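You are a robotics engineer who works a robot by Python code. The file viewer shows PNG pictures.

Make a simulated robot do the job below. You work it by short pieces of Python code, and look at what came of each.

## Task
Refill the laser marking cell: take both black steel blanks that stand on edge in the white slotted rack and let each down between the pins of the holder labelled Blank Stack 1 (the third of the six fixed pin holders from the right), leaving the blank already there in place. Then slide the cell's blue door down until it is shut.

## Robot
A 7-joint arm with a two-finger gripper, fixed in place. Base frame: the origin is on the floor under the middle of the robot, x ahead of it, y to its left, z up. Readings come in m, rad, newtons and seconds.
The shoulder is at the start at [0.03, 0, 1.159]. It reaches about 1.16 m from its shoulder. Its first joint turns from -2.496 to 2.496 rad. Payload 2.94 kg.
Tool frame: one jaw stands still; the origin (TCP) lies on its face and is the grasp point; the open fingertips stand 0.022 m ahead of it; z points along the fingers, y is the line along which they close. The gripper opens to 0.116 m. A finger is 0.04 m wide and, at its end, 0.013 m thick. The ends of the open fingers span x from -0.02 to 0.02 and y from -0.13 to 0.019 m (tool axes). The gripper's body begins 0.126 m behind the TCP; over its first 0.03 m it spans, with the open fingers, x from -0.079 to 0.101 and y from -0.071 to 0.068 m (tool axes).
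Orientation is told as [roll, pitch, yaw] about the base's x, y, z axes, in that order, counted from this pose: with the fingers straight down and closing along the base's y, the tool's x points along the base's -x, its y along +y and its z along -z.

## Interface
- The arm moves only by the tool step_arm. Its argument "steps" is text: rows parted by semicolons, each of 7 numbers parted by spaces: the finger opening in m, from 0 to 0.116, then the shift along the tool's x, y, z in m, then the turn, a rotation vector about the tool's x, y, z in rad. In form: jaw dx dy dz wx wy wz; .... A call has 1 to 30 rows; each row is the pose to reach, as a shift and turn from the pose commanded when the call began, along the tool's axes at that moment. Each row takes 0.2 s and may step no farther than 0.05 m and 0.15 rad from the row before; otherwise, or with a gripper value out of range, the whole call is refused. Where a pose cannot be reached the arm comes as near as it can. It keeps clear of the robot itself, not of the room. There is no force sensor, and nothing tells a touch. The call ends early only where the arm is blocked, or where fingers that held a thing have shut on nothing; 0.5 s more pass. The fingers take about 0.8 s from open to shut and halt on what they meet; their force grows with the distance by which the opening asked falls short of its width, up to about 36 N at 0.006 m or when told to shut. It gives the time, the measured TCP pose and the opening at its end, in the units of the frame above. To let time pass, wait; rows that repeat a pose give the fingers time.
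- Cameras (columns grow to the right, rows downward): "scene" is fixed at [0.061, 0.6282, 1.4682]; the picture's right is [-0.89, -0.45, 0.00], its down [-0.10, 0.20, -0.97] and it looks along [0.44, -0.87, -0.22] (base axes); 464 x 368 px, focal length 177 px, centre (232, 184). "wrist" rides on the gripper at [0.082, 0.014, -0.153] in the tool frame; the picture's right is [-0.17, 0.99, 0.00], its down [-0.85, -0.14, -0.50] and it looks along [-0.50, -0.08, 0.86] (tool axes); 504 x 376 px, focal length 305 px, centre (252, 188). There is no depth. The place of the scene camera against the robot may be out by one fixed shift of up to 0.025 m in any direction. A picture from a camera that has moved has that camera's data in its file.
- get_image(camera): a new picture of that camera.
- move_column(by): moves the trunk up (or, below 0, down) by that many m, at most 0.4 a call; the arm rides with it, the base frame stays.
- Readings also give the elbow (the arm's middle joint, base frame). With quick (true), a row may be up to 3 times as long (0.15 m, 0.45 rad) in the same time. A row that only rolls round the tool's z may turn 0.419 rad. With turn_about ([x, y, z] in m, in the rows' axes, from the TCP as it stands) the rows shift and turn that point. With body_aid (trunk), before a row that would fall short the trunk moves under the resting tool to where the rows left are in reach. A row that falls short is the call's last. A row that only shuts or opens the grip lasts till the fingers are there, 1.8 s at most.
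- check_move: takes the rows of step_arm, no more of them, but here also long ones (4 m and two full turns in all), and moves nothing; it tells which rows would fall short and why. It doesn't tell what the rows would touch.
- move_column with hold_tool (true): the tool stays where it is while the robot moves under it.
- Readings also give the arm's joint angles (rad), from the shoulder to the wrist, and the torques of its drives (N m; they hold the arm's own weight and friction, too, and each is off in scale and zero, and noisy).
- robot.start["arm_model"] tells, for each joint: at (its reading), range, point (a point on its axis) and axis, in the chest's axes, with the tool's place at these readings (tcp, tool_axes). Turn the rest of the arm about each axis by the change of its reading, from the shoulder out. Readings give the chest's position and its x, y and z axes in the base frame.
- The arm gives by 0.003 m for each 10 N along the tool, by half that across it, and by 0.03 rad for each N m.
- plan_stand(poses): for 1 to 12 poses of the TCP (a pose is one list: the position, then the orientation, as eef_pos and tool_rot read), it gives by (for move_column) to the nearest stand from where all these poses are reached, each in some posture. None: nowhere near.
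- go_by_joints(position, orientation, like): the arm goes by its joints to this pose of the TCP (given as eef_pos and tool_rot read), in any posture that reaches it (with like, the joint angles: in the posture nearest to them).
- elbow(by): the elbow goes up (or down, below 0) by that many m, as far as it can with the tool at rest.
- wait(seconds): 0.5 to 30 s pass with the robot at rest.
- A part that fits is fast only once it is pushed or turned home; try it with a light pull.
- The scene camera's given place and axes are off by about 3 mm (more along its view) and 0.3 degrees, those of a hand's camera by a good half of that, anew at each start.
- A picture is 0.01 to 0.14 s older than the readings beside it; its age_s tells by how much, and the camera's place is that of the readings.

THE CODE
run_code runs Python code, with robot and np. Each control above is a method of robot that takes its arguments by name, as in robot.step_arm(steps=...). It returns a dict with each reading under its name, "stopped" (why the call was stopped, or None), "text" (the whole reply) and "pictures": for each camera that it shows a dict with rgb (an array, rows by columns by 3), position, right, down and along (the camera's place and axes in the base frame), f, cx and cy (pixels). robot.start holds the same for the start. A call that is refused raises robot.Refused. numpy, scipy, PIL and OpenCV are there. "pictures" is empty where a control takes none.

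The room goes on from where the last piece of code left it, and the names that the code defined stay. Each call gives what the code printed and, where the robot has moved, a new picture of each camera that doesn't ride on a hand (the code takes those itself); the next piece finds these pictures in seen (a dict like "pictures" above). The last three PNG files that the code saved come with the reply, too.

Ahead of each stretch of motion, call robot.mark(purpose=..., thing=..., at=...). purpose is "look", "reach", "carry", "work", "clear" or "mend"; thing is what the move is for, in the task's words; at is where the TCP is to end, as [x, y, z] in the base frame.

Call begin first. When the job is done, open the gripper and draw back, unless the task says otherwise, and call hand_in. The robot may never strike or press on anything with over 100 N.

Request:
begin()

```text
The code runs in /workdir/runs/start0.
time: 0.0
eef_pos: [0.3759, -0.0495, 1.4734]
tool_rot: [0.0, 0.0, 0.0]
gripper_width: 0.116
joint angles: [0.288, 0.012, -0.065, 0.271, 0.143, 0.672, -0.22]
joint torques: [0.44, -7.88, 1.15, -6.14, -0.06, 0.05, 0.0]
elbow: [0.1558, 0.0004, 1.7497]
trunk travel left (down, up): [-0.338, 0.152]
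chest position: [0.0007, -0.0002, 1.2443]
chest axes: [[1.0, 0.0, -0.001], [0.0, 1.0, 0.0001], [0.001, -0.0001, 1.0]]
at 0 s; pictures: scene
```

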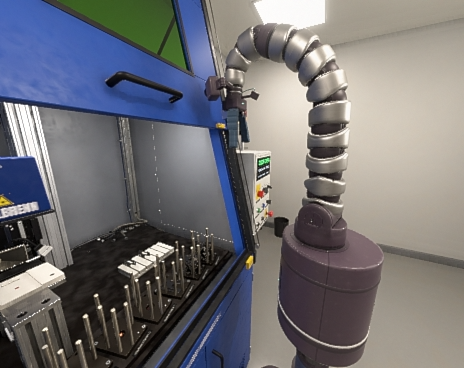

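```python
import numpy as np, cv2
from PIL import Image
for k,v in robot.start.items():
    if k not in('pictures',): print(k,':',v)
s=robot.get_image(camera='scene'); w=robot.get_image(camera='wrist')
print(s.keys())
S=s['pictures']['scene']; W=w['pictures']['wrist']
for P in (S,W):
    print({k:v for k,v in P.items() if k!='rgb'})
Image.fromarray(S['rgb']).resize((464*3,368*3),Image.LANCZOS).save('scene.png')
Image.fromarray(W['rgb']).resize((504*2,376*2),Image.LANCZOS).save('wrist.png')
```

```text
stopped : None
text : time: 0.0
eef_pos: [0.3759, -0.0495, 1.4734]
tool_rot: [0.0, 0.0, 0.0]
gripper_width: 0.116
joint angles: [0.288, 0.012, -0.065, 0.271, 0.143, 0.672, -0.22]
joint torques: [0.44, -7.88, 1.15, -6.14, -0.06, 0.05, 0.0]
elbow: [0.1558, 0.0004, 1.7497]
trunk travel left (down, up): [-0.338, 0.152]
chest position: [0.0007, -0.0002, 1.2443]
chest axes: [[1.0, 0.0, -0.001], [0.0, 1.0, 0.0001], [0.001, -0.0001, 1.0]]
time : 0.0
eef_pos : [0.3759, -0.0495, 1.4734]
tool_rot : [0.0, 0.0, 0.0]
gripper_width : 0.116
joint angles : [0.288, 0.012, -0.065, 0.271, 0.143, 0.672, -0.22]
joint torques : [0.44, -7.88, 1.15, -6.14, -0.06, 0.05, 0.0]
elbow : [0.1558, 0.0004, 1.7497]
trunk travel left (down, up) : [-0.338, 0.152]
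chest position : [0.0007, -0.0002, 1.2443]
chest axes : [[1.0, 0.0, -0.001], [0.0, 1.0, 0.0001], [0.001, -0.0001, 1.0]]
arm_model : {'at': [0.28711, 0.01222, -0.0644, 0.2707, 0.14312, 0.67248, -0.21956], 'range': [[-2.46091, 2.46091], [-0.41888, 0.64577], [-0.62832, 0.62832], [-0.29671, 0.64577], [-2.86234, 2.86234], [-0.68068, 0.68068], [-3.00197, 3.00197]], 'point': [[0.0288, 0.0001, -0.084], [0.031, -0.0006, 0.1374], [0.0369, 0.0023, 0.2735], [0.1523, 0.0002, 0.5069], [0.2123, -0.0132, 0.5364], [0.3722, -0.049, 0.4943], [0.3723, -0.049, 0.4343]], 'axis': [[0.001, -0.0001, -1.0], [0.8497, 2.8772, 0.0005], [1.9169, -0.5661, -0.0712], [1.106, 3.8097, -0.5131], [0.8796, -0.197, 0.433], [0.6554, 2.9275, 0.0007], [0.0012, 0.0, -1.0]], 'slides': [False, False, False, False, False, False, False], 'tcp': [0.3725, -0.049, 0.2313], 'tool_axes': [[-1.0, 0.0007, -0.0012], [0.0007, 1.0, 0.0], [0.0012, 0.0, -1.0]]}
dict_keys(['stopped', 'text', 'taken', 'pictures'])
{'position': array([0.061 , 0.6282, 1.4682]), 'right': array([-0.8922, -0.4516,  0.    ]), 'down': array([-0.1004,  0.1983, -0.975 ]), 'along': array([ 0.4403, -0.8699, -0.2223]), 'f': 177.4, 'cx': 232.0, 'cy': 184.0, 'age_s': 0.105}
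{'position': array([ 0.2931, -0.0339,  1.6245]), 'right': array([0.1684, 0.9858, 0.0019]), 'down': array([ 0.853 , -0.1466,  0.5009]), 'along': array([ 0.494 , -0.0827, -0.8655]), 'f': 304.8, 'cx': 252.0, 'cy': 188.0, 'age_s': 0.094}
at 0 s; pictures: scene.png, wrist.png
```

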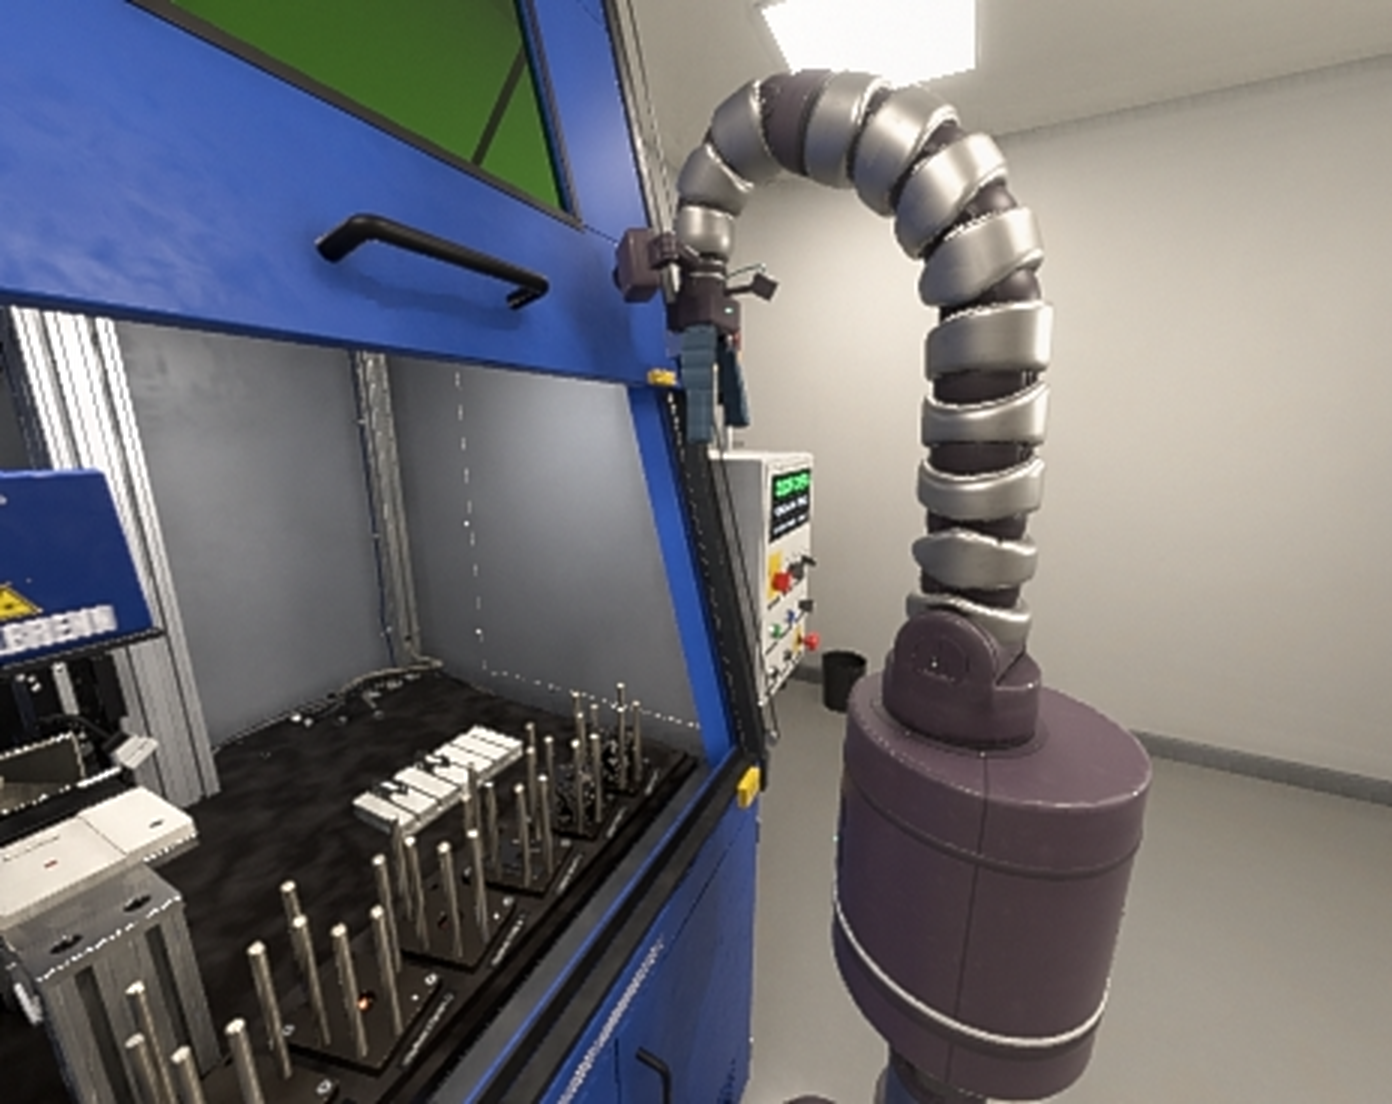

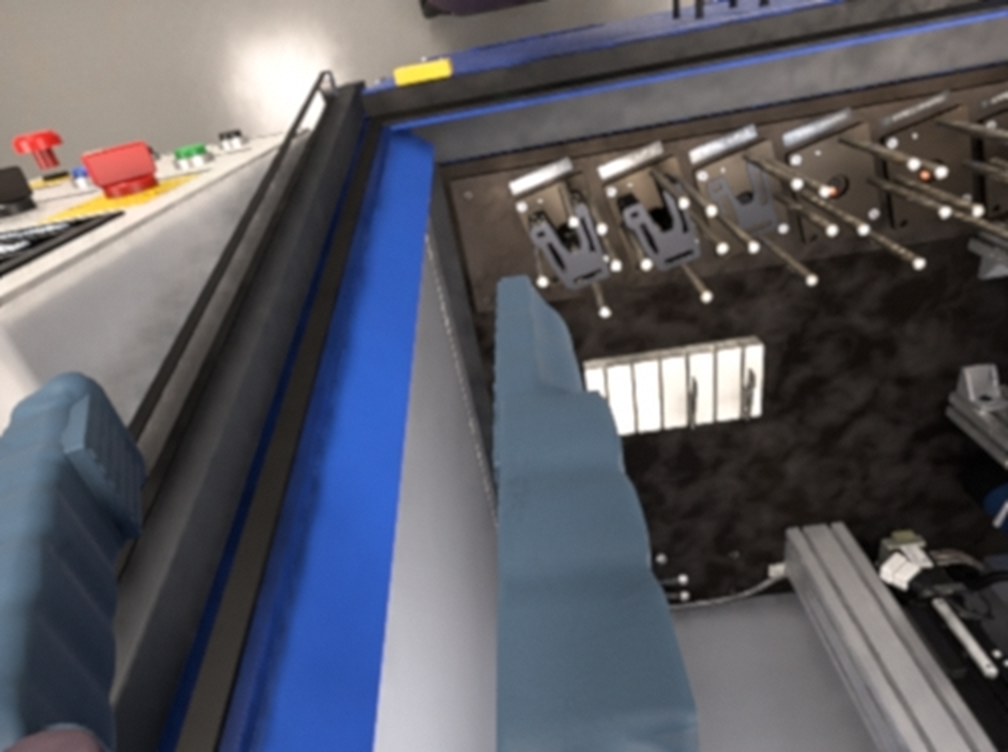

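```python
def crop(P,x0,y0,x1,y1,k,name,grid=10,gamma=1.0):
    im=P['rgb'][y0:y1,x0:x1]
    im=(255*(im/255.)**gamma).astype(np.uint8)
    im=cv2.resize(im,None,fx=k,fy=k,interpolation=cv2.INTER_CUBIC)
    im=np.ascontiguousarray(im)
    if grid:
        for x in range((x0//grid+1)*grid,x1,grid):
            X=int((x-x0+0.5)*k); cv2.line(im,(X,0),(X,6),(255,255,0),1); cv2.putText(im,str(x),(X-12,18),0,0.35,(255,255,0),1)
        for y in range((y0//grid+1)*grid,y1,grid):
            Y=int((y-y0+0.5)*k); cv2.line(im,(0,Y),(6,Y),(255,255,0),1); cv2.putText(im,str(y),(8,Y+4),0,0.35,(255,255,0),1)
    Image.fromarray(im).save(name)
def avg(cam,n=8):
    Ps=[robot.get_image(camera=cam)['pictures'][cam] for i in range(n)]
    P=dict(Ps[-1]); P['rgb']=np.mean([p['rgb'].astype(float) for p in Ps],0).round().astype(np.uint8); return P
S0=avg('scene');W0=avg('wrist')
print(np.abs(S0['rgb'].astype(int)-S['rgb']).mean())
crop(S0,100,215,240,335,9,'a.png',gamma=0.7)
crop(W0,240,40,504,230,5,'b.png',gamma=0.7)
```

```text
0.6038757964767616
at 0 s; pictures: a.png, b.png
```

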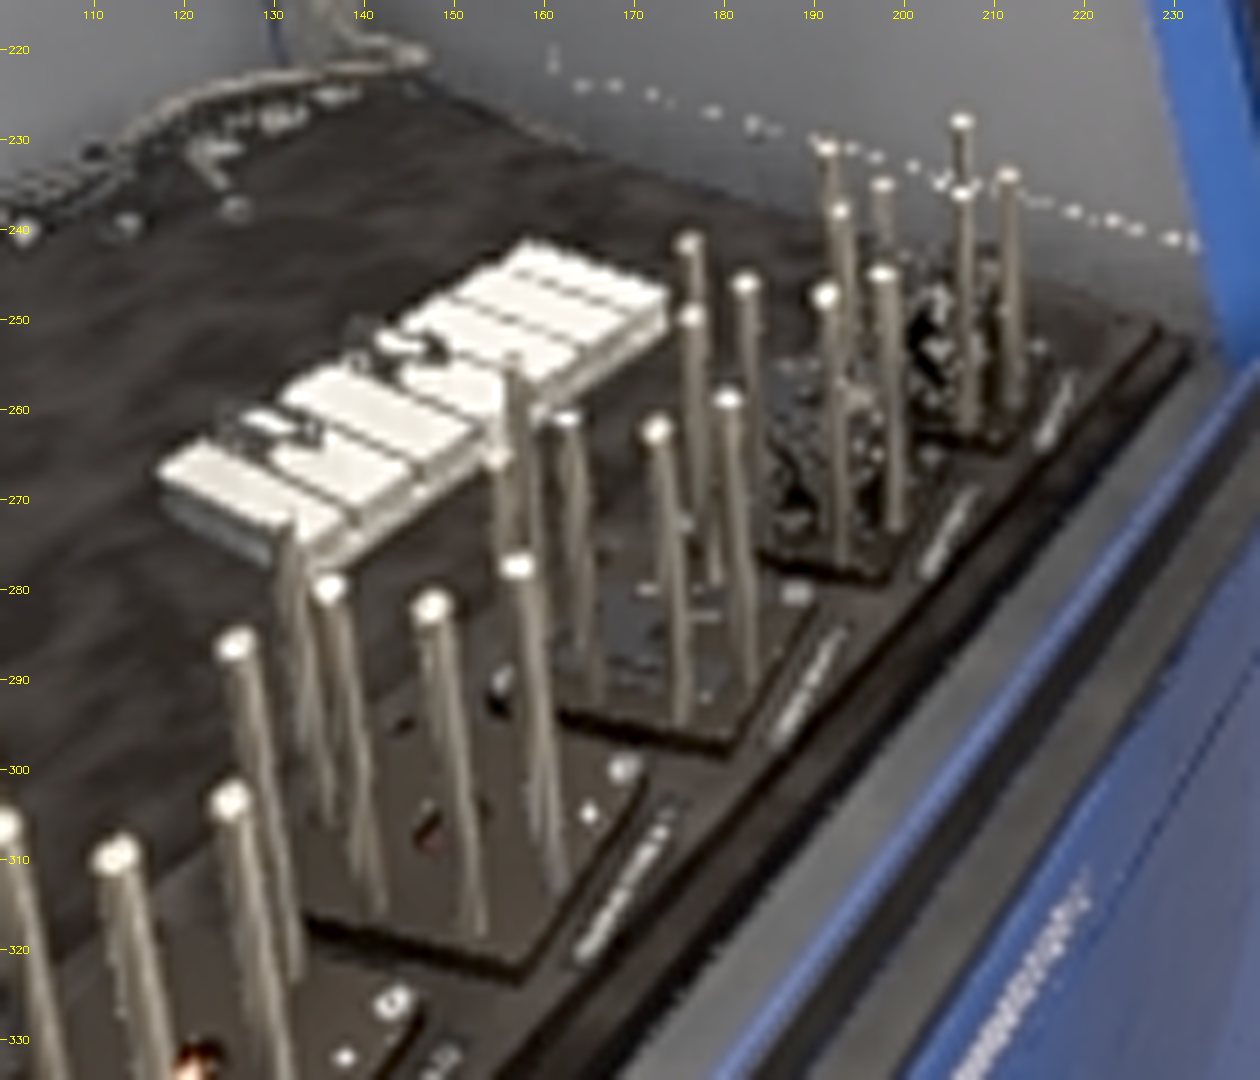

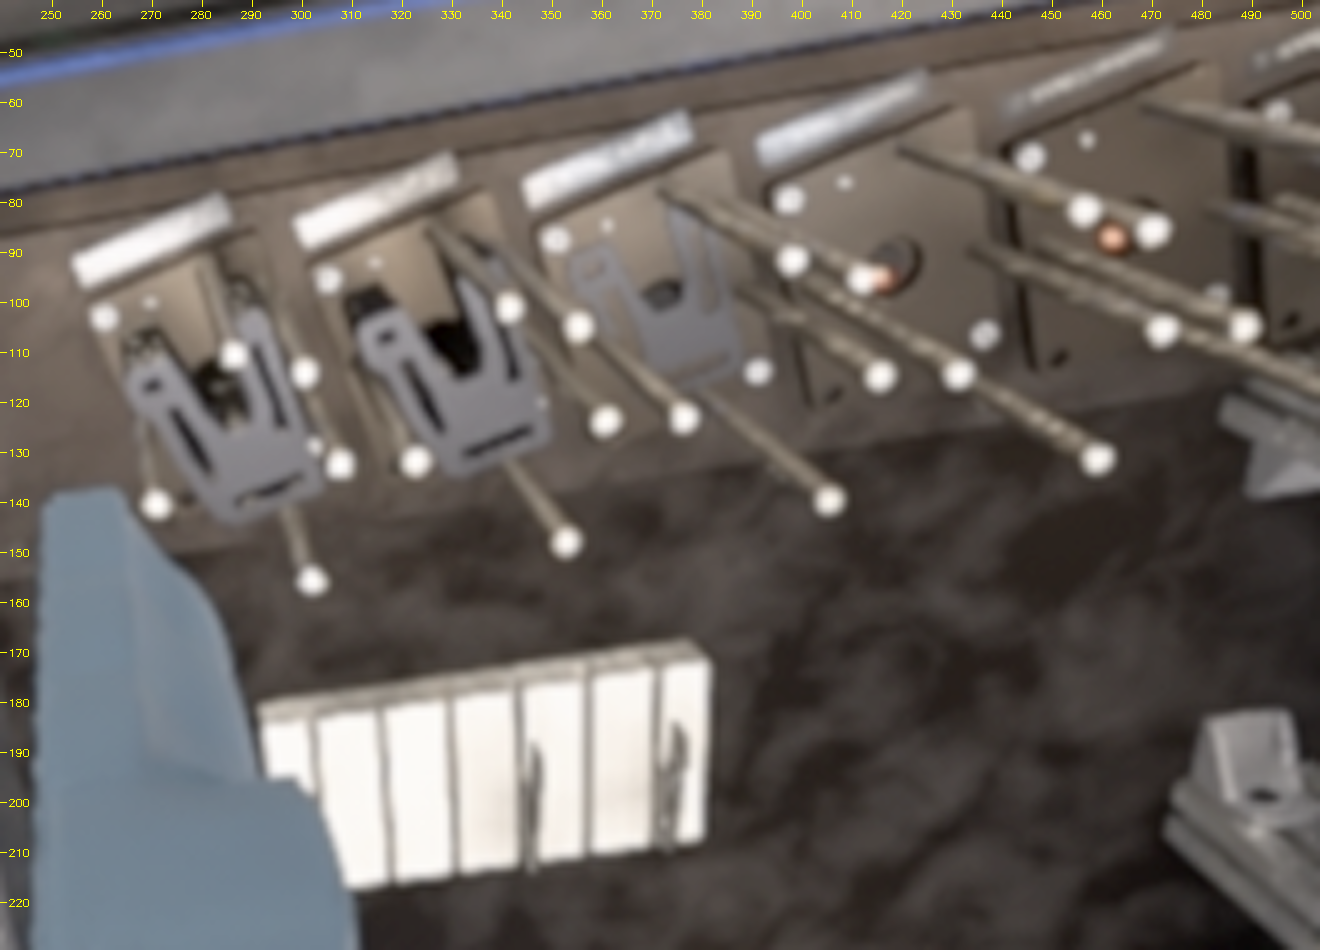

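```python
np.set_printoptions(precision=4,suppress=True,linewidth=160)
def ray(P,u,v):
    d=P['along']+P['right']*(u+0.5-P['cx'])/P['f']+P['down']*(v+0.5-P['cy'])/P['f']
    return np.array(P['position']),d/np.linalg.norm(d)
def proj(P,X):
    d=np.asarray(X)-P['position']; z=d@P['along']
    return np.stack([P['cx']-0.5+P['f']*(d@P['right'])/z,P['cy']-0.5+P['f']*(d@P['down'])/z],-1)
def tri(obs):
    A=np.zeros((3,3));b=np.zeros(3)
    for P,uv in obs:
        o,d=ray(P,*uv);M=np.eye(3)-np.outer(d,d);A+=M;b+=M@o
    X=np.linalg.solve(A,b)
    return X,[np.round(proj(P,X)-uv,1) for P,uv in obs]
def onz(P,u,v,z):
    o,d=ray(P,u,v);return o+d*(z-o[2])/d[2]
wp={1:[(271,140.5),(302,155.5),(286.5,110.5),(300.7,114),(307.7,132.5)],2:[(322.7,131.7),(353,147.7),(341.7,101),(355.5,105),(360.5,123.5)],3:[(376.5,123),(405.3,139.3),(398,91.5),(412,95),(415.7,114.5)],4:[(431.3,114),(459.2,131),(456.5,81.7),(470,85.5),(472,105.3)]}
sp={1:[(206.4,228),(191.4,230.9),(211.6,233.9),(206.5,236),(197.7,235)],2:[(193,237.8),(176.1,241.6),(197.7,244.9),(191.3,247.4),(182.4,246)],3:[(176.3,249.5),(156.6,255),(180.5,258.8),(172.5,262.2),(162.5,261)],4:[(154.6,265),(132,273),(157.1,277.4),(147.5,281.9),(136,279.9)]}
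for h in wp:
    for a,b in zip(wp[h],sp[h]): print(h,*tri([(W0,a),(S0,b)]))
print('rack')
for a,b in [((381.5,171.5),(134,275)),((380.5,206.5),(117,266.5)),((292,184),(173.5,247))]:
    print(*tri([(W0,a),(S0,b)]))
crop(W0,335,60,420,145,14,'a.png',gamma=0.8,grid=5)
crop(W0,325,160,395,225,16,'b.png',grid=5)
crop(S0,112,236,178,284,18,'c.png',gamma=0.6,grid=5)
```

```text
1 [ 0.5232 -0.0292  1.0617] [array([2. , 3.2]), array([1.4, 0.5])]
1 [0.5667 0.0289 1.0621] [array([2.3, 3.6]), array([1.7, 0.7])]
1 [0.4691 0.0075 1.0617] [array([2. , 3.4]), array([1.5, 0.5])]
1 [0.4801 0.033  1.0611] [array([1.9, 3.2]), array([1.5, 0.5])]
1 [0.5197 0.0437 1.0608] [array([2.1, 3.4]), array([1.6, 0.6])]
2 [0.5231 0.0726 1.0606] [array([2.2, 3.4]), array([1.7, 0.7])]
2 [0.5663 0.1305 1.0611] [array([2.1, 3.1]), array([1.6, 0.8])]
2 [0.469  0.1099 1.0622] [array([2.2, 3.6]), array([1.8, 0.6])]
2 [0.481  0.1352 1.0617] [array([2.3, 3.6]), array([1.9, 0.7])]
2 [0.5183 0.1447 1.0622] [array([2.3, 3.5]), array([1.9, 0.8])]
3 [0.5222 0.1747 1.0628] [array([2.3, 3.5]), array([1.9, 0.8])]
3 [0.5652 0.2322 1.0608] [array([2.1, 2.9]), array([1.7, 0.9])]
3 [0.4683 0.2106 1.063 ] [array([2.2, 3.5]), array([2. , 0.8])]
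3 [0.4797 0.237  1.0625] [array([2.5, 3.7]), array([2.2, 0.9])]
3 [0.5177 0.2474 1.0615] [array([2.3, 3.2]), array([1.9, 0.9])]
4 [0.5218 0.2762 1.0631] [array([2.6, 3.6]), array([2.2, 1.1])]
4 [0.5633 0.3331 1.06  ] [array([1.5, 1.9]), array([1.3, 0.7])]
4 [0.4683 0.3126 1.0636] [array([2.5, 3.6]), array([2.3, 1. ])]
4 [0.4794 0.338  1.0632] [array([2.6, 3.5]), array([2.4, 1.1])]
4 [0.517  0.3485 1.0631] [array([2.7, 3.3]), array([2.3, 1.1])]
rack
[0.7078 0.2406 0.927 ] [array([1.5, 2.1]), array([1.4, 0.7])]
[0.8182 0.2429 0.9292] [array([1.9, 2.5]), array([1.7, 0.9])]
[0.7098 0.0104 0.9252] [array([2., 3.]), array([1.6, 0.7])]
at 0 s; pictures: a.png, b.png, c.png
```

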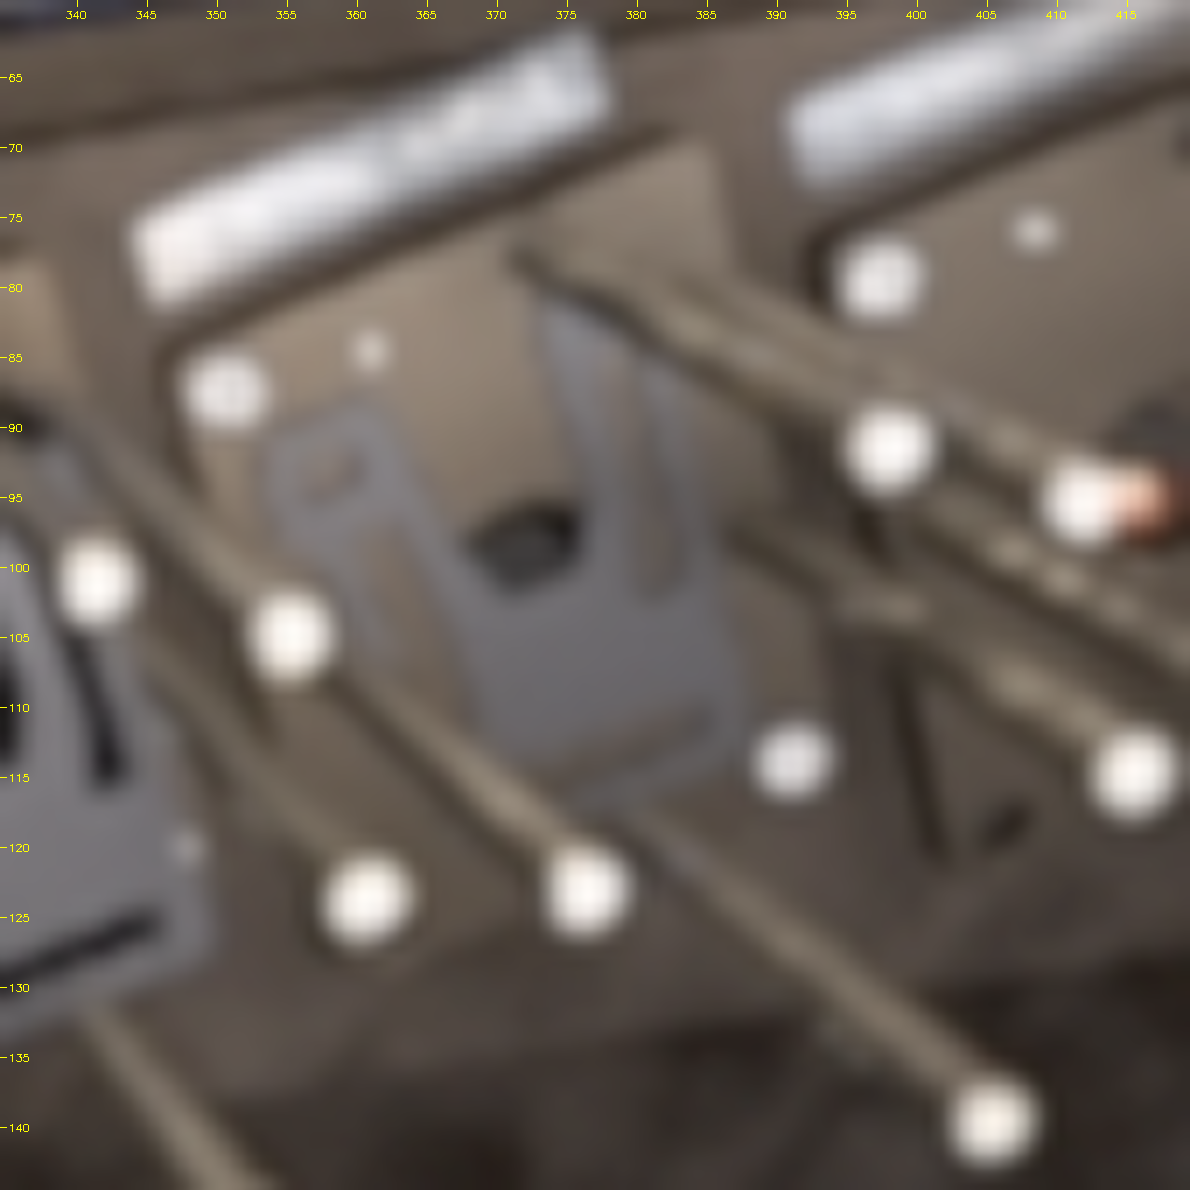

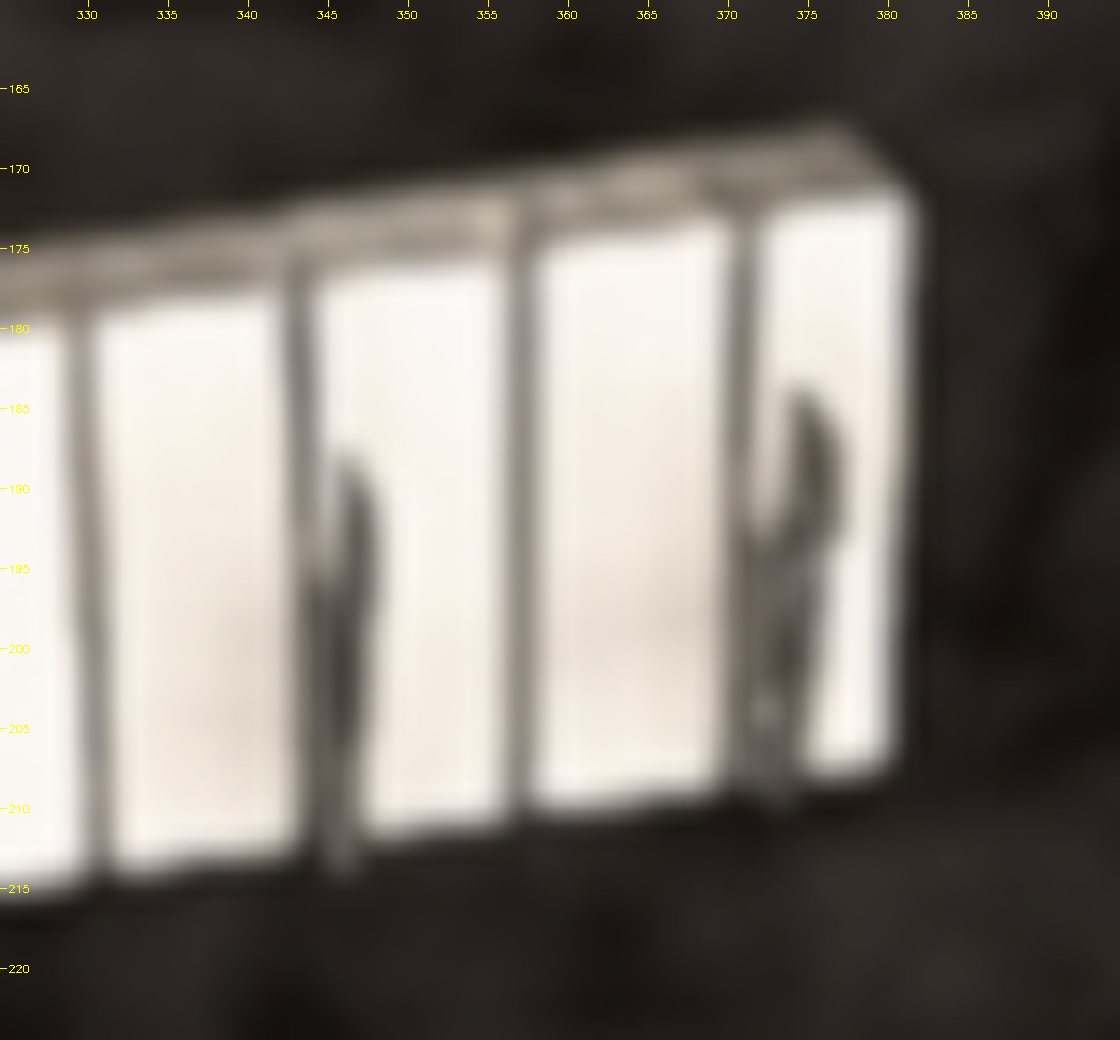

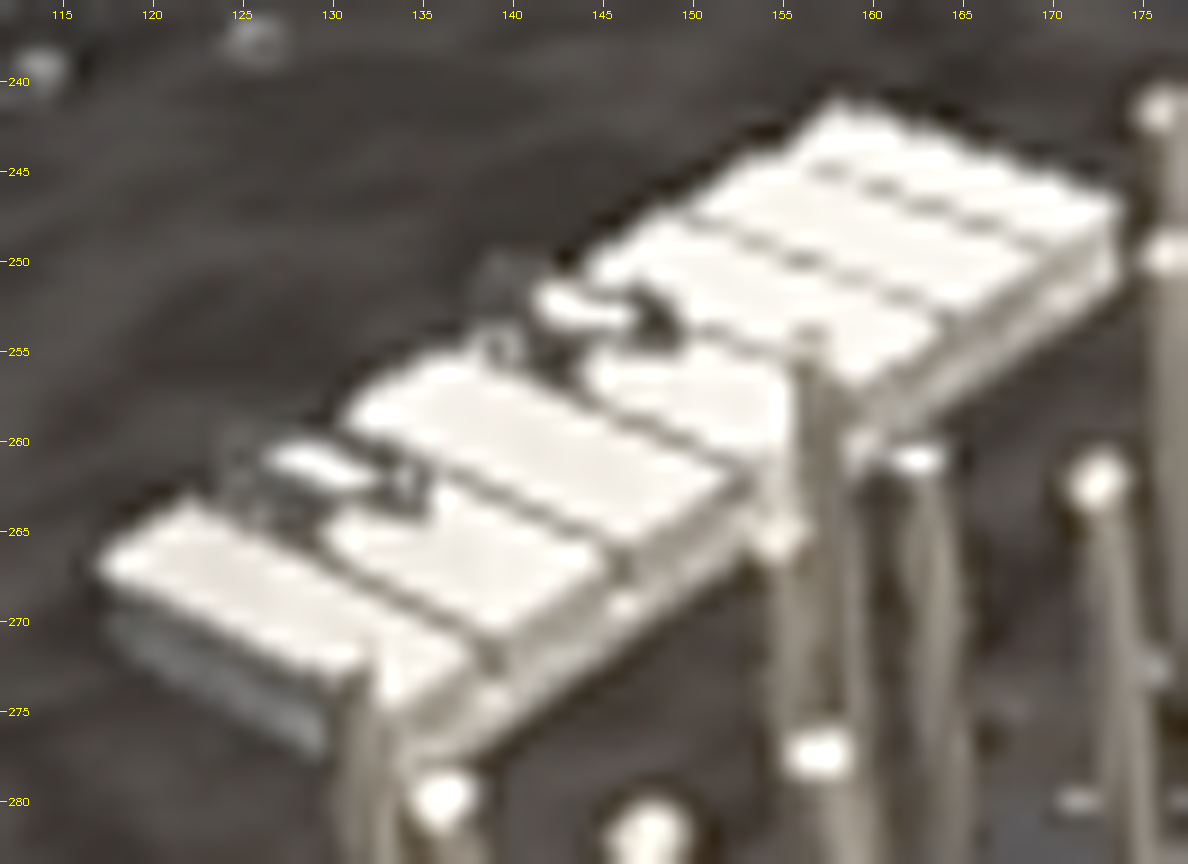

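```python
for a,b in [((350.7,87.3),(188,280.3)),((397.5,79.5),(168.8,299.8)),((445.7,71),(143.2,325.8))]:
    print(*tri([(W0,a),(S0,b)]))
def rectify(P,o,ex,ey,nx,ny,res,gamma=0.8):
    # image col -> ex, row -> ey
    I,J=np.meshgrid(np.arange(nx),np.arange(ny))
    X=np.array(o)+I[...,None]*res*np.array(ex)+J[...,None]*res*np.array(ey)
    uv=proj(P,X).astype(np.float32)
    im=cv2.remap(P['rgb'],uv[...,0],uv[...,1],cv2.INTER_CUBIC)
    return np.ascontiguousarray((255*(im/255.)**gamma).astype(np.uint8))
def top(P,x0,x1,y0,y1,z,res,name=None,gamma=0.8,pts=(),step=0.01):
    # view from above, x up, y to the left
    im=rectify(P,[x1,y1,z],[0,-1,0],[-1,0,0],int((y1-y0)/res),int((x1-x0)/res),res,gamma)
    for y in np.arange(np.ceil(y0/step)*step,y1,step):
        c=int((y1-y)/res);cv2.line(im,(c,0),(c,6),(255,255,0),1);cv2.putText(im,'%d'%round(y*1000),(c-12,18),0,0.35,(255,255,0),1)
    for x in np.arange(np.ceil(x0/step)*step,x1,step):
        r=int((x1-x)/res);cv2.line(im,(0,r),(6,r),(255,255,0),1);cv2.putText(im,'%d'%round(x*1000),(8,r+4),0,0.35,(255,255,0),1)
    for p in pts:
        cv2.circle(im,(int((y1-p[1])/res),int((x1-p[0])/res)),int(0.005/res),(255,0,0),1)
    if name: Image.fromarray(im).save(name)
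    return im
pins={h:np.array([tri([(W0,a),(S0,b)])[0] for a,b in zip(wp[h],sp[h])]) for h in wp}
pw=[onz(W0,*a,1.062) for h in wp for a in wp[h]]
top(W0,0.40,0.62,0.05,0.36,0.925,0.00025,'a.png',pts=pw)
crop(S0,190,40,280,160,9,'b.png',gamma=0.7)
crop(S0,150,220,300,368,7,'c.png',gamma=0.7)
```

```text
[0.482  0.1633 0.9307] [array([2. , 3.3]), array([2.1, 0.7])]
[0.4822 0.2648 0.9305] [array([2. , 3.2]), array([2.2, 0.8])]
[0.4815 0.3666 0.931 ] [array([2.1, 3.2]), array([2.6, 1. ])]
at 0 s; pictures: a.png, b.png, c.png
```

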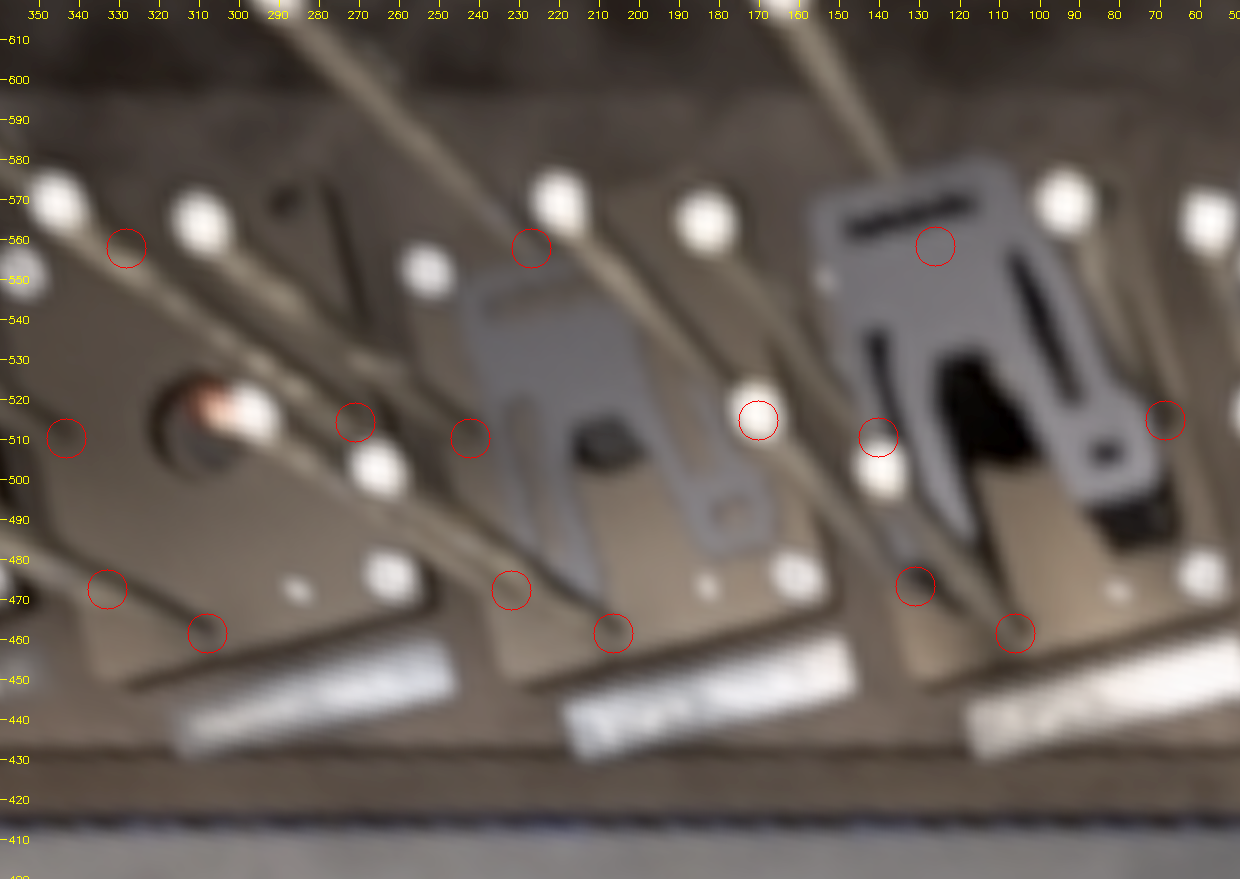

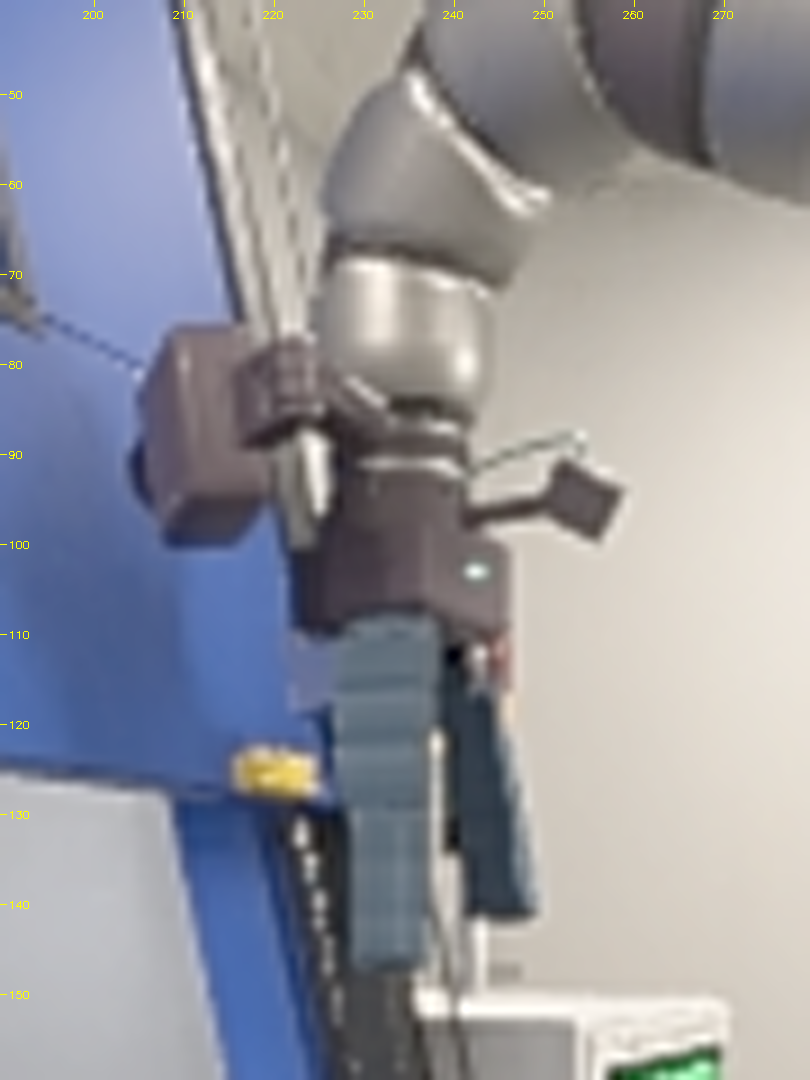

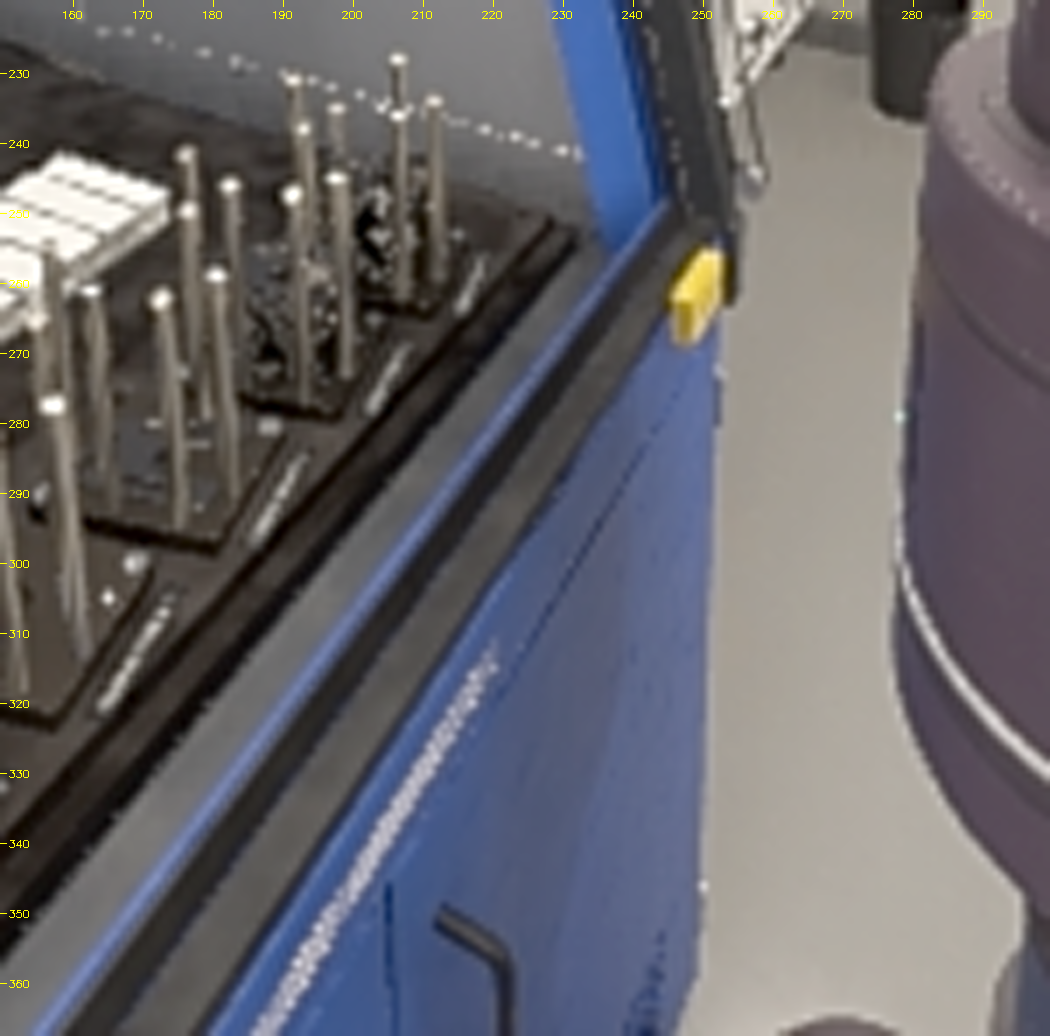

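```python
from scipy.spatial.transform import Rotation as Rot
from scipy.optimize import least_squares
R0=np.diag([-1.,1,-1])
def R_of(rpy): return Rot.from_euler('xyz',rpy).as_matrix()@R0
def rpy_of(R): return Rot.from_matrix(R@R0.T).as_euler('xyz')
p0=np.array(robot.start['eef_pos'])
for nm,t in [('tip fixed outer',[0,0.013,0.022]),('tip moving',[0,-0.116,0.01]),('cam',[0.082,0.014,-0.153]),('body',[0,0.068,-0.126])]:
    print(nm,proj(S0,p0+R0@np.array(t)))
# shift of scene camera from epipolar residuals + fingertip
def res(d):
    Sx=dict(S0);Sx['position']=S0['position']+d
    r=[]
    for h in wp:
        for a,b in zip(wp[h],sp[h]):
            X,_=tri([(W0,a),(Sx,b)]); r+=list(proj(W0,X)-a)+list(proj(Sx,X)-b)
    r+=list(proj(Sx,p0+R0@np.array([0,0.013,0.022]))-[232.3,147])
    r+=list(d/0.03)
    return r
f=least_squares(res,np.zeros(3));print(f.x,f.fun[-5:])
S1=dict(S0);S1['position']=S0['position']+f.x
for a,b in zip(wp[3],sp[3]): print(*tri([(W0,a),(S1,b)]))
print('yellow',*tri([(W0,(211,35.5)),(S1,(249.5,258.5))]))
print('sill blue corner',*tri([(W0,(193,64)),(S1,(245,248.5))]))
print('post inner',*tri([(W0,(216,73)),(S1,(236,255.5))]))
def Rg(theta,alpha=0,yaw=0):
    # theta: pitch of fingers below horizontal (90 = straight down); alpha: lean of the hand to -y ; yaw about z
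    return Rot.from_euler('z',yaw,degrees=True).as_matrix()@Rot.from_euler('x',alpha,degrees=True).as_matrix()@Rot.from_euler('y',-(90-theta),degrees=True).as_matrix()@R0
for th in (90,80,75,70,65,60):
    r=robot.plan_stand(poses=[[0.74,0.21,0.98]+list(rpy_of(Rg(th)))])
    print(th,r['text'])
crop(S0,0,0,240,150,5,'a.png',gamma=0.8)
```

```text
tip fixed outer [236.2328 147.3001]
tip moving [248.0573 144.1104]
cam [256.7959  98.4115]
body [229.9437 105.749 ]
[-0.0141 -0.008  -0.0015] [-0.0555 -0.0628 -0.4699 -0.2677 -0.0487]
[0.5141 0.1697 1.0647] [array([0.1, 0.2]), array([0.1, 0. ])]
[0.5572 0.2266 1.0627] [array([-0. , -0.1]), array([-0.1, -0. ])]
[0.4607 0.2055 1.0646] [array([-0. , -0.1]), array([-0., -0.])]
[0.4722 0.2316 1.064 ] [array([0.2, 0.3]), array([0.2, 0.1])]
[0.51   0.2418 1.0631] [array([ 0., -0.]), array([-0., -0.])]
yellow [ 0.3228 -0.1256  0.8978] [array([-0.1, -0.2]), array([-0.1,  0. ])]
sill blue corner [ 0.3694 -0.176   0.9116] [array([-0.3, -0.5]), array([-0.2, -0. ])]
post inner [ 0.4014 -0.1337  0.885 ] [array([0.1, 0.1]), array([0.1, 0. ])]
90 by: None
80 by: 0.0
75 by: 0.0
70 by: 0.0
65 by: 0.0
60 by: 0.0
at 0 s; pictures: scene, a.png
```

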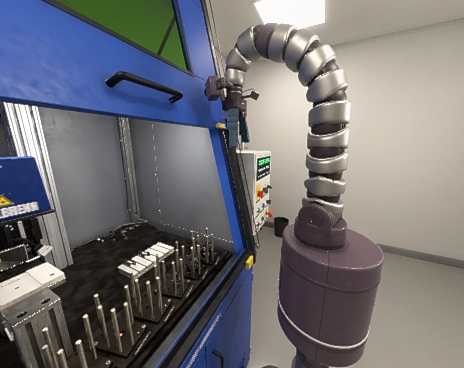

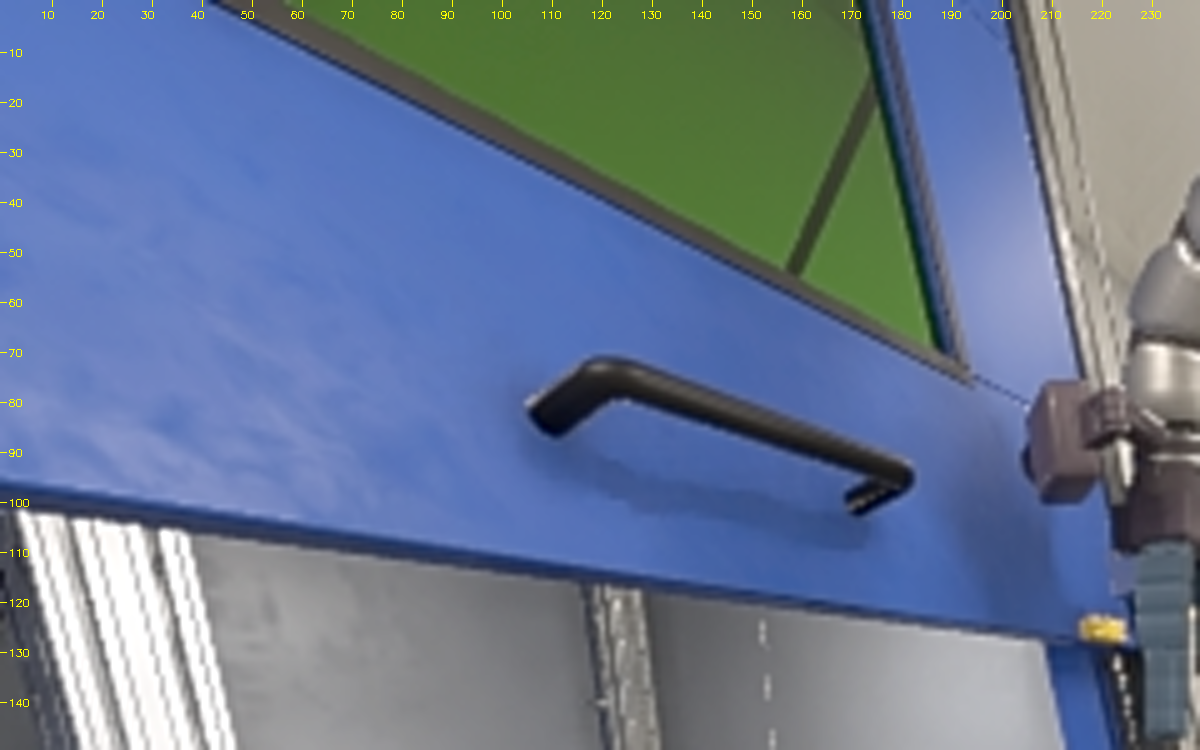

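```python
def onplane(P,u,v,p,n):
    o,d=ray(P,u,v);return o+d*((np.array(p)-o)@n)/(d@n)
ey=np.array([0,1.,0])
Yd=onplane(S1,220,125,[0,-0.1256,0],ey);print('door yellow',Yd)
Ys=np.array([0.3228,-0.1256,0.8978]);dd=Yd-Ys;print(np.degrees(np.arctan2(dd[0],dd[2])),np.linalg.norm(dd))
# post inner edge: intersection of planes from both cameras
def plane_of(P,a,b):
    o,d1=ray(P,*a);_,d2=ray(P,*b);n=np.cross(d1,d2);return o,n/np.linalg.norm(n)
o1,n1=plane_of(S1,(209,130),(235.5,253));o2,n2=plane_of(W0,(216,75),(188.5,375))
d=np.cross(n1,n2);d/=np.linalg.norm(d)*np.sign(d[2]);print('post dir',d,np.degrees(np.arctan2(d[0],d[2])))
print(onplane(S1,209,130,o2,n2),onplane(S1,235.5,253,o2,n2))
print('door corner',onplane(S1,226,129,[0,-0.18,0],ey),onplane(S1,202,0,[0,-0.18,0],ey))
Dc=onplane(S1,226,129,[0,-0.18,0],ey)
nd=np.array([np.cos(np.radians(15)),0,-np.sin(np.radians(15))])
for nm,uv in [('edge',(0,96)),('edge',(120,113.5)),('hl',(108.5,83)),('hr',(171,100))]:
    print(nm,onplane(S1,*uv,Dc,nd))
AM=robot.start['arm_model']
def fk(q,chest=None):
    chest=np.array(robot.start['chest position'] if chest is None else chest)
    T=np.eye(4);pts=[]
    for i in range(7):
        p=np.array(AM['point'][i]);a=np.array(AM['axis'][i])
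        pts.append(T[:3,:3]@p+T[:3,3])
        Ri=Rot.from_rotvec(a*(q[i]-AM['at'][i])).as_matrix()
        Ti=np.eye(4);Ti[:3,:3]=Ri;Ti[:3,3]=p-Ri@p
        T=T@Ti
    return T[:3,:3]@np.array(AM['tcp'])+T[:3,3]+chest,T[:3,:3]@np.array(AM['tool_axes']).T,np.array(pts)+chest
rng=np.array(AM['range'])
def ik(p,R,q0,chest=None,w=0.002):
    def r(q):
        P,Rr,_=fk(q,chest);return np.r_[P-p,0.3*Rot.from_matrix(Rr@R.T).as_rotvec(),w*(q-q0)*np.array([1,3,2,4,1,3,1])]
    f=least_squares(r,np.clip(q0,rng[:,0]+1e-4,rng[:,1]-1e-4),bounds=(rng[:,0],rng[:,1]));return f.x,np.linalg.norm(f.fun[:6])
q0=np.array(robot.start['joint angles'])
for p,R in [([0.40,0.1,1.25],Rg(90)),([0.5,0.15,1.15],Rg(80)),([0.74,0.21,0.97],Rg(75)),([0.74,0.21,1.15],Rg(75)),([0.49,0.2,1.14],Rg(75,25,15)),([0.49,0.2,0.99],Rg(75,25,15))]:
    q,e=ik(np.array(p),R,q0);print(p,q,round(e,4));print(fk(q)[2][2:6].round(3).tolist())
```

```text
door yellow [ 0.4842 -0.1256  1.5484]
13.931156388526867 0.6703268963227439
post dir [0.2206 0.0099 0.9753] 12.745301797730637
[ 0.5468 -0.1269  1.5282] [ 0.4045 -0.1333  0.8993]
door corner [ 0.4822 -0.18    1.5341] [ 0.6011 -0.18    2.0959]
edge [0.4824 0.5205 1.5348]
edge [0.4824 0.3422 1.5347]
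hl [0.5001 0.3484 1.6008]
hr [0.5005 0.1566 1.6023]
[0.4, 0.1, 1.25] [ 0.0129  0.1143 -0.2148  0.3898  0.4281  0.4131 -0.008 ] 0.0
[[0.078, 0.004, 1.51], [0.249, 0.101, 1.68], [0.313, 0.101, 1.658], [0.4, 0.1, 1.513]]
[0.5, 0.15, 1.15] [ 0.0007  0.2173 -0.2823  0.3249  0.4518  0.3276  0.172 ] 0.0
[[0.114, 0.004, 1.49], [0.319, 0.132, 1.588], [0.38, 0.142, 1.561], [0.454, 0.15, 1.409]]
[0.74, 0.21, 0.97] [-0.2821  0.5193 -0.0248 -0.0585 -0.0788  0.4838  0.3211] 0.0616
[[0.161, 0.043, 1.384], [0.389, 0.121, 1.284], [0.451, 0.143, 1.301], [0.598, 0.184, 1.227]]
[0.74, 0.21, 1.15] [-0.2805  0.4268 -0.0264 -0.0584 -0.0692  0.5835  0.3055] 0.0451
[[0.156, 0.041, 1.421], [0.401, 0.125, 1.391], [0.456, 0.144, 1.425], [0.616, 0.191, 1.396]]
[0.49, 0.2, 1.14] [-0.1979  0.2646  0.1631  0.3719  0.3918  0.2473 -0.5352] 0.0001
[[0.126, 0.024, 1.477], [0.37, -0.005, 1.563], [0.421, 0.003, 1.518], [0.452, 0.079, 1.37]]
[0.49, 0.2, 0.99] [-0.3847  0.3823  0.3441  0.3257  0.4176  0.208  -0.8076] 0.0001
[[0.145, 0.052, 1.438], [0.397, -0.01, 1.42], [0.438, -0.006, 1.366], [0.452, 0.079, 1.22]]
at 0 s; pictures: none, as the robot has not moved
```

```python
def rx(a): c,s=np.cos(a),np.sin(a);return np.array([[1,0,0],[0,c,-s],[0,s,c]])
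def ry(a): c,s=np.cos(a),np.sin(a);return np.array([[c,0,s],[0,1,0],[-s,0,c]])
def rz(a): c,s=np.cos(a),np.sin(a);return np.array([[c,-s,0],[s,c,0],[0,0,1]])
def fk(q,chest=None):
    chest=np.array(robot.start['chest position'] if chest is None else chest)
    p=chest+np.array([0.0288,0,0.0014]);R=rz(-q[0]);pts=[p]
    for Ri,L in [(ry(q[1]),.068)]*3+[(rx(q[2]),.068)]*2+[(ry(q[3]),.068)]*4+[(rz(q[4]),.06)]+[(ry(q[5]),.068)]*2+[(ry(q[5]),.06),(rz(q[6]),.203)]:
        R=R@Ri;p=p+R[:,2]*L;pts.append(p)
    return p,R,np.array(pts)
P_,R_,pts=fk(AM['at'],[0,0,0]);print(P_,AM['tcp']);print(R_);print(pts[[2,4,8,9,12,13]])
Dd=np.array([np.sin(np.radians(12.5)),0,np.cos(np.radians(12.5))])
def doorclear(pts,Dc=Dc):
    v=pts-Dc;v[:,1]=0;s=np.maximum(v@Dd,0);return np.linalg.norm(v-s[:,None]*Dd,axis=1).min()
for dz in (0,-0.1,-0.2):
  ch=np.array(robot.start['chest position'])+[0,0,dz];print('dz',dz)
  for p,R in [([0.40,0.1,1.25],Rg(90)),([0.5,0.15,1.15],Rg(80)),([0.74,0.21,0.97],Rg(75)),([0.74,0.21,1.15],Rg(75)),([0.49,0.2,1.14],Rg(75,25,15)),([0.49,0.2,0.99],Rg(75,25,15))]:
    q,e=ik(np.array(p),R,q0,ch);print(p,q,round(e,4),round(doorclear(fk(q,ch)[2]),3))
top(W0,0.68,0.85,-0.02,0.26,0.928,0.00025,'a.png',gamma=1.5)
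def side(P,x0,x1,z0,z1,y,res,name=None,gamma=0.8,step=0.01):
    im=rectify(P,[x0,y,z1],[1,0,0],[0,0,-1],int((x1-x0)/res),int((z1-z0)/res),res,gamma)
    for x in np.arange(np.ceil(x0/step)*step,x1,step):
        c=int((x-x0)/res);cv2.line(im,(c,0),(c,6),(255,0,0),1);cv2.putText(im,'%d'%round(x*1000),(c-12,18),0,0.35,(255,0,0),1)
    for z in np.arange(np.ceil(z0/step)*step,z1,step):
        r=int((z1-z)/res);cv2.line(im,(0,r),(6,r),(255,0,0),1);cv2.putText(im,'%d'%round(z*1000),(8,r+4),0,0.35,(255,0,0),1)
    if name: Image.fromarray(im).save(name)
    return im
for a,b in [((381.5,171.5),(134,275)),((380.5,207.5),(117,266.7)),((292,184),(173.5,247))]:
    print(*tri([(W0,a),(S1,b)]))
print(onz(W0,371,173,0.928),onz(W0,343,177,0.928))
side(S1,0.68,0.85,0.89,1.0,0.208,0.0002,'b.png',gamma=0.6);side(S1,0.68,0.85,0.89,1.0,0.136,0.0002,'c.png',gamma=0.6)
```

```text
[ 0.3713 -0.0489  0.2298] [0.3725, -0.049, 0.2313]
[[-1.      0.0006  0.0004]
 [ 0.0006  1.      0.0002]
 [-0.0004  0.0002 -1.    ]]
[[ 0.0312 -0.0007  0.1374]
 [ 0.0372  0.0021  0.2731]
 [ 0.1525 -0.      0.5058]
 [ 0.2123 -0.0134  0.5352]
 [ 0.3712 -0.0489  0.4928]
 [ 0.3712 -0.0489  0.4328]]
dz 0
[0.4, 0.1, 1.25] [-0.0953  0.0292 -0.2136  0.4657  0.4552  0.4063 -0.0321] 0.0 0.085
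[0.5, 0.15, 1.15] [-0.1813  0.1223 -0.2444  0.4675  0.5689  0.2569  0.0113] 0.0001 0.085
[0.74, 0.21, 0.97] [-0.1234  0.4366 -0.1495  0.174  -0.0388  0.2953  0.4429] 0.0 0.146
[0.74, 0.21, 1.15] [-0.1324  0.3617 -0.1331  0.1318  0.0272  0.4236  0.3793] 0.0 0.048
[0.49, 0.2, 1.14] [-0.1804  0.1356  0.1382  0.5167  0.4532  0.1725 -0.5385] 0.0001 0.095
[0.49, 0.2, 0.99] [-0.2618  0.2463  0.3513  0.5281  0.0443  0.0445 -0.5095] 0.0001 0.125
dz -0.1
[0.4, 0.1, 1.25] [ 0.0001  0.0134 -0.2004  0.3782  0.4004  0.5281  0.0226] 0.0 0.085
[0.5, 0.15, 1.15] [-0.1002  0.0808 -0.2542  0.4081  0.5033  0.367   0.0739] 0.0 0.092
[0.74, 0.21, 0.97] [-0.1118  0.3857 -0.155   0.1638  0.0219  0.3569  0.4039] 0.0 0.183
[0.74, 0.21, 1.15] [-0.2111  0.3658 -0.0726  0.0409 -0.0225  0.5431  0.3446] 0.0001 0.088
[0.49, 0.2, 1.14] [-0.1104  0.085   0.0034  0.4738  0.6071  0.291  -0.4652] 0.0001 0.118
[0.49, 0.2, 0.99] [-0.2083  0.1684  0.2183  0.5277  0.3073  0.1197 -0.5256] 0.0001 0.161
dz -0.2
[0.4, 0.1, 1.25] [ 0.0671  0.0326 -0.1593  0.2609  0.3456  0.6576  0.105 ] 0.0 0.085
[0.5, 0.15, 1.15] [-0.0224  0.0685 -0.2286  0.3232  0.4222  0.481   0.145 ] 0.0 0.099
[0.74, 0.21, 0.97] [-0.1422  0.3587 -0.1243  0.1195  0.0225  0.4433  0.3737] 0.0 0.232
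[0.74, 0.21, 1.15] [-0.319   0.3974 -0.0076 -0.0931 -0.0898  0.676   0.2807] 0.0185 0.117
[0.49, 0.2, 1.14] [-0.0493  0.059  -0.0472  0.4045  0.6029  0.4026 -0.3089] 0.0 0.129
[0.49, 0.2, 0.99] [-0.1455  0.1076  0.0598  0.4987  0.5616  0.2319 -0.5211] 0.0001 0.211
[0.699  0.2353 0.9293] [array([-0.1, -0.2]), array([-0.1, -0.1])]
[0.8114 0.2372 0.9306] [array([0., 0.]), array([0., 0.])]
[0.6999 0.0069 0.9286] [array([0.4, 0.6]), array([0.3, 0.2])]
[0.7003 0.2097 0.928 ] [0.6998 0.1384 0.928 ]
at 0 s; pictures: a.png, b.png, c.png
```

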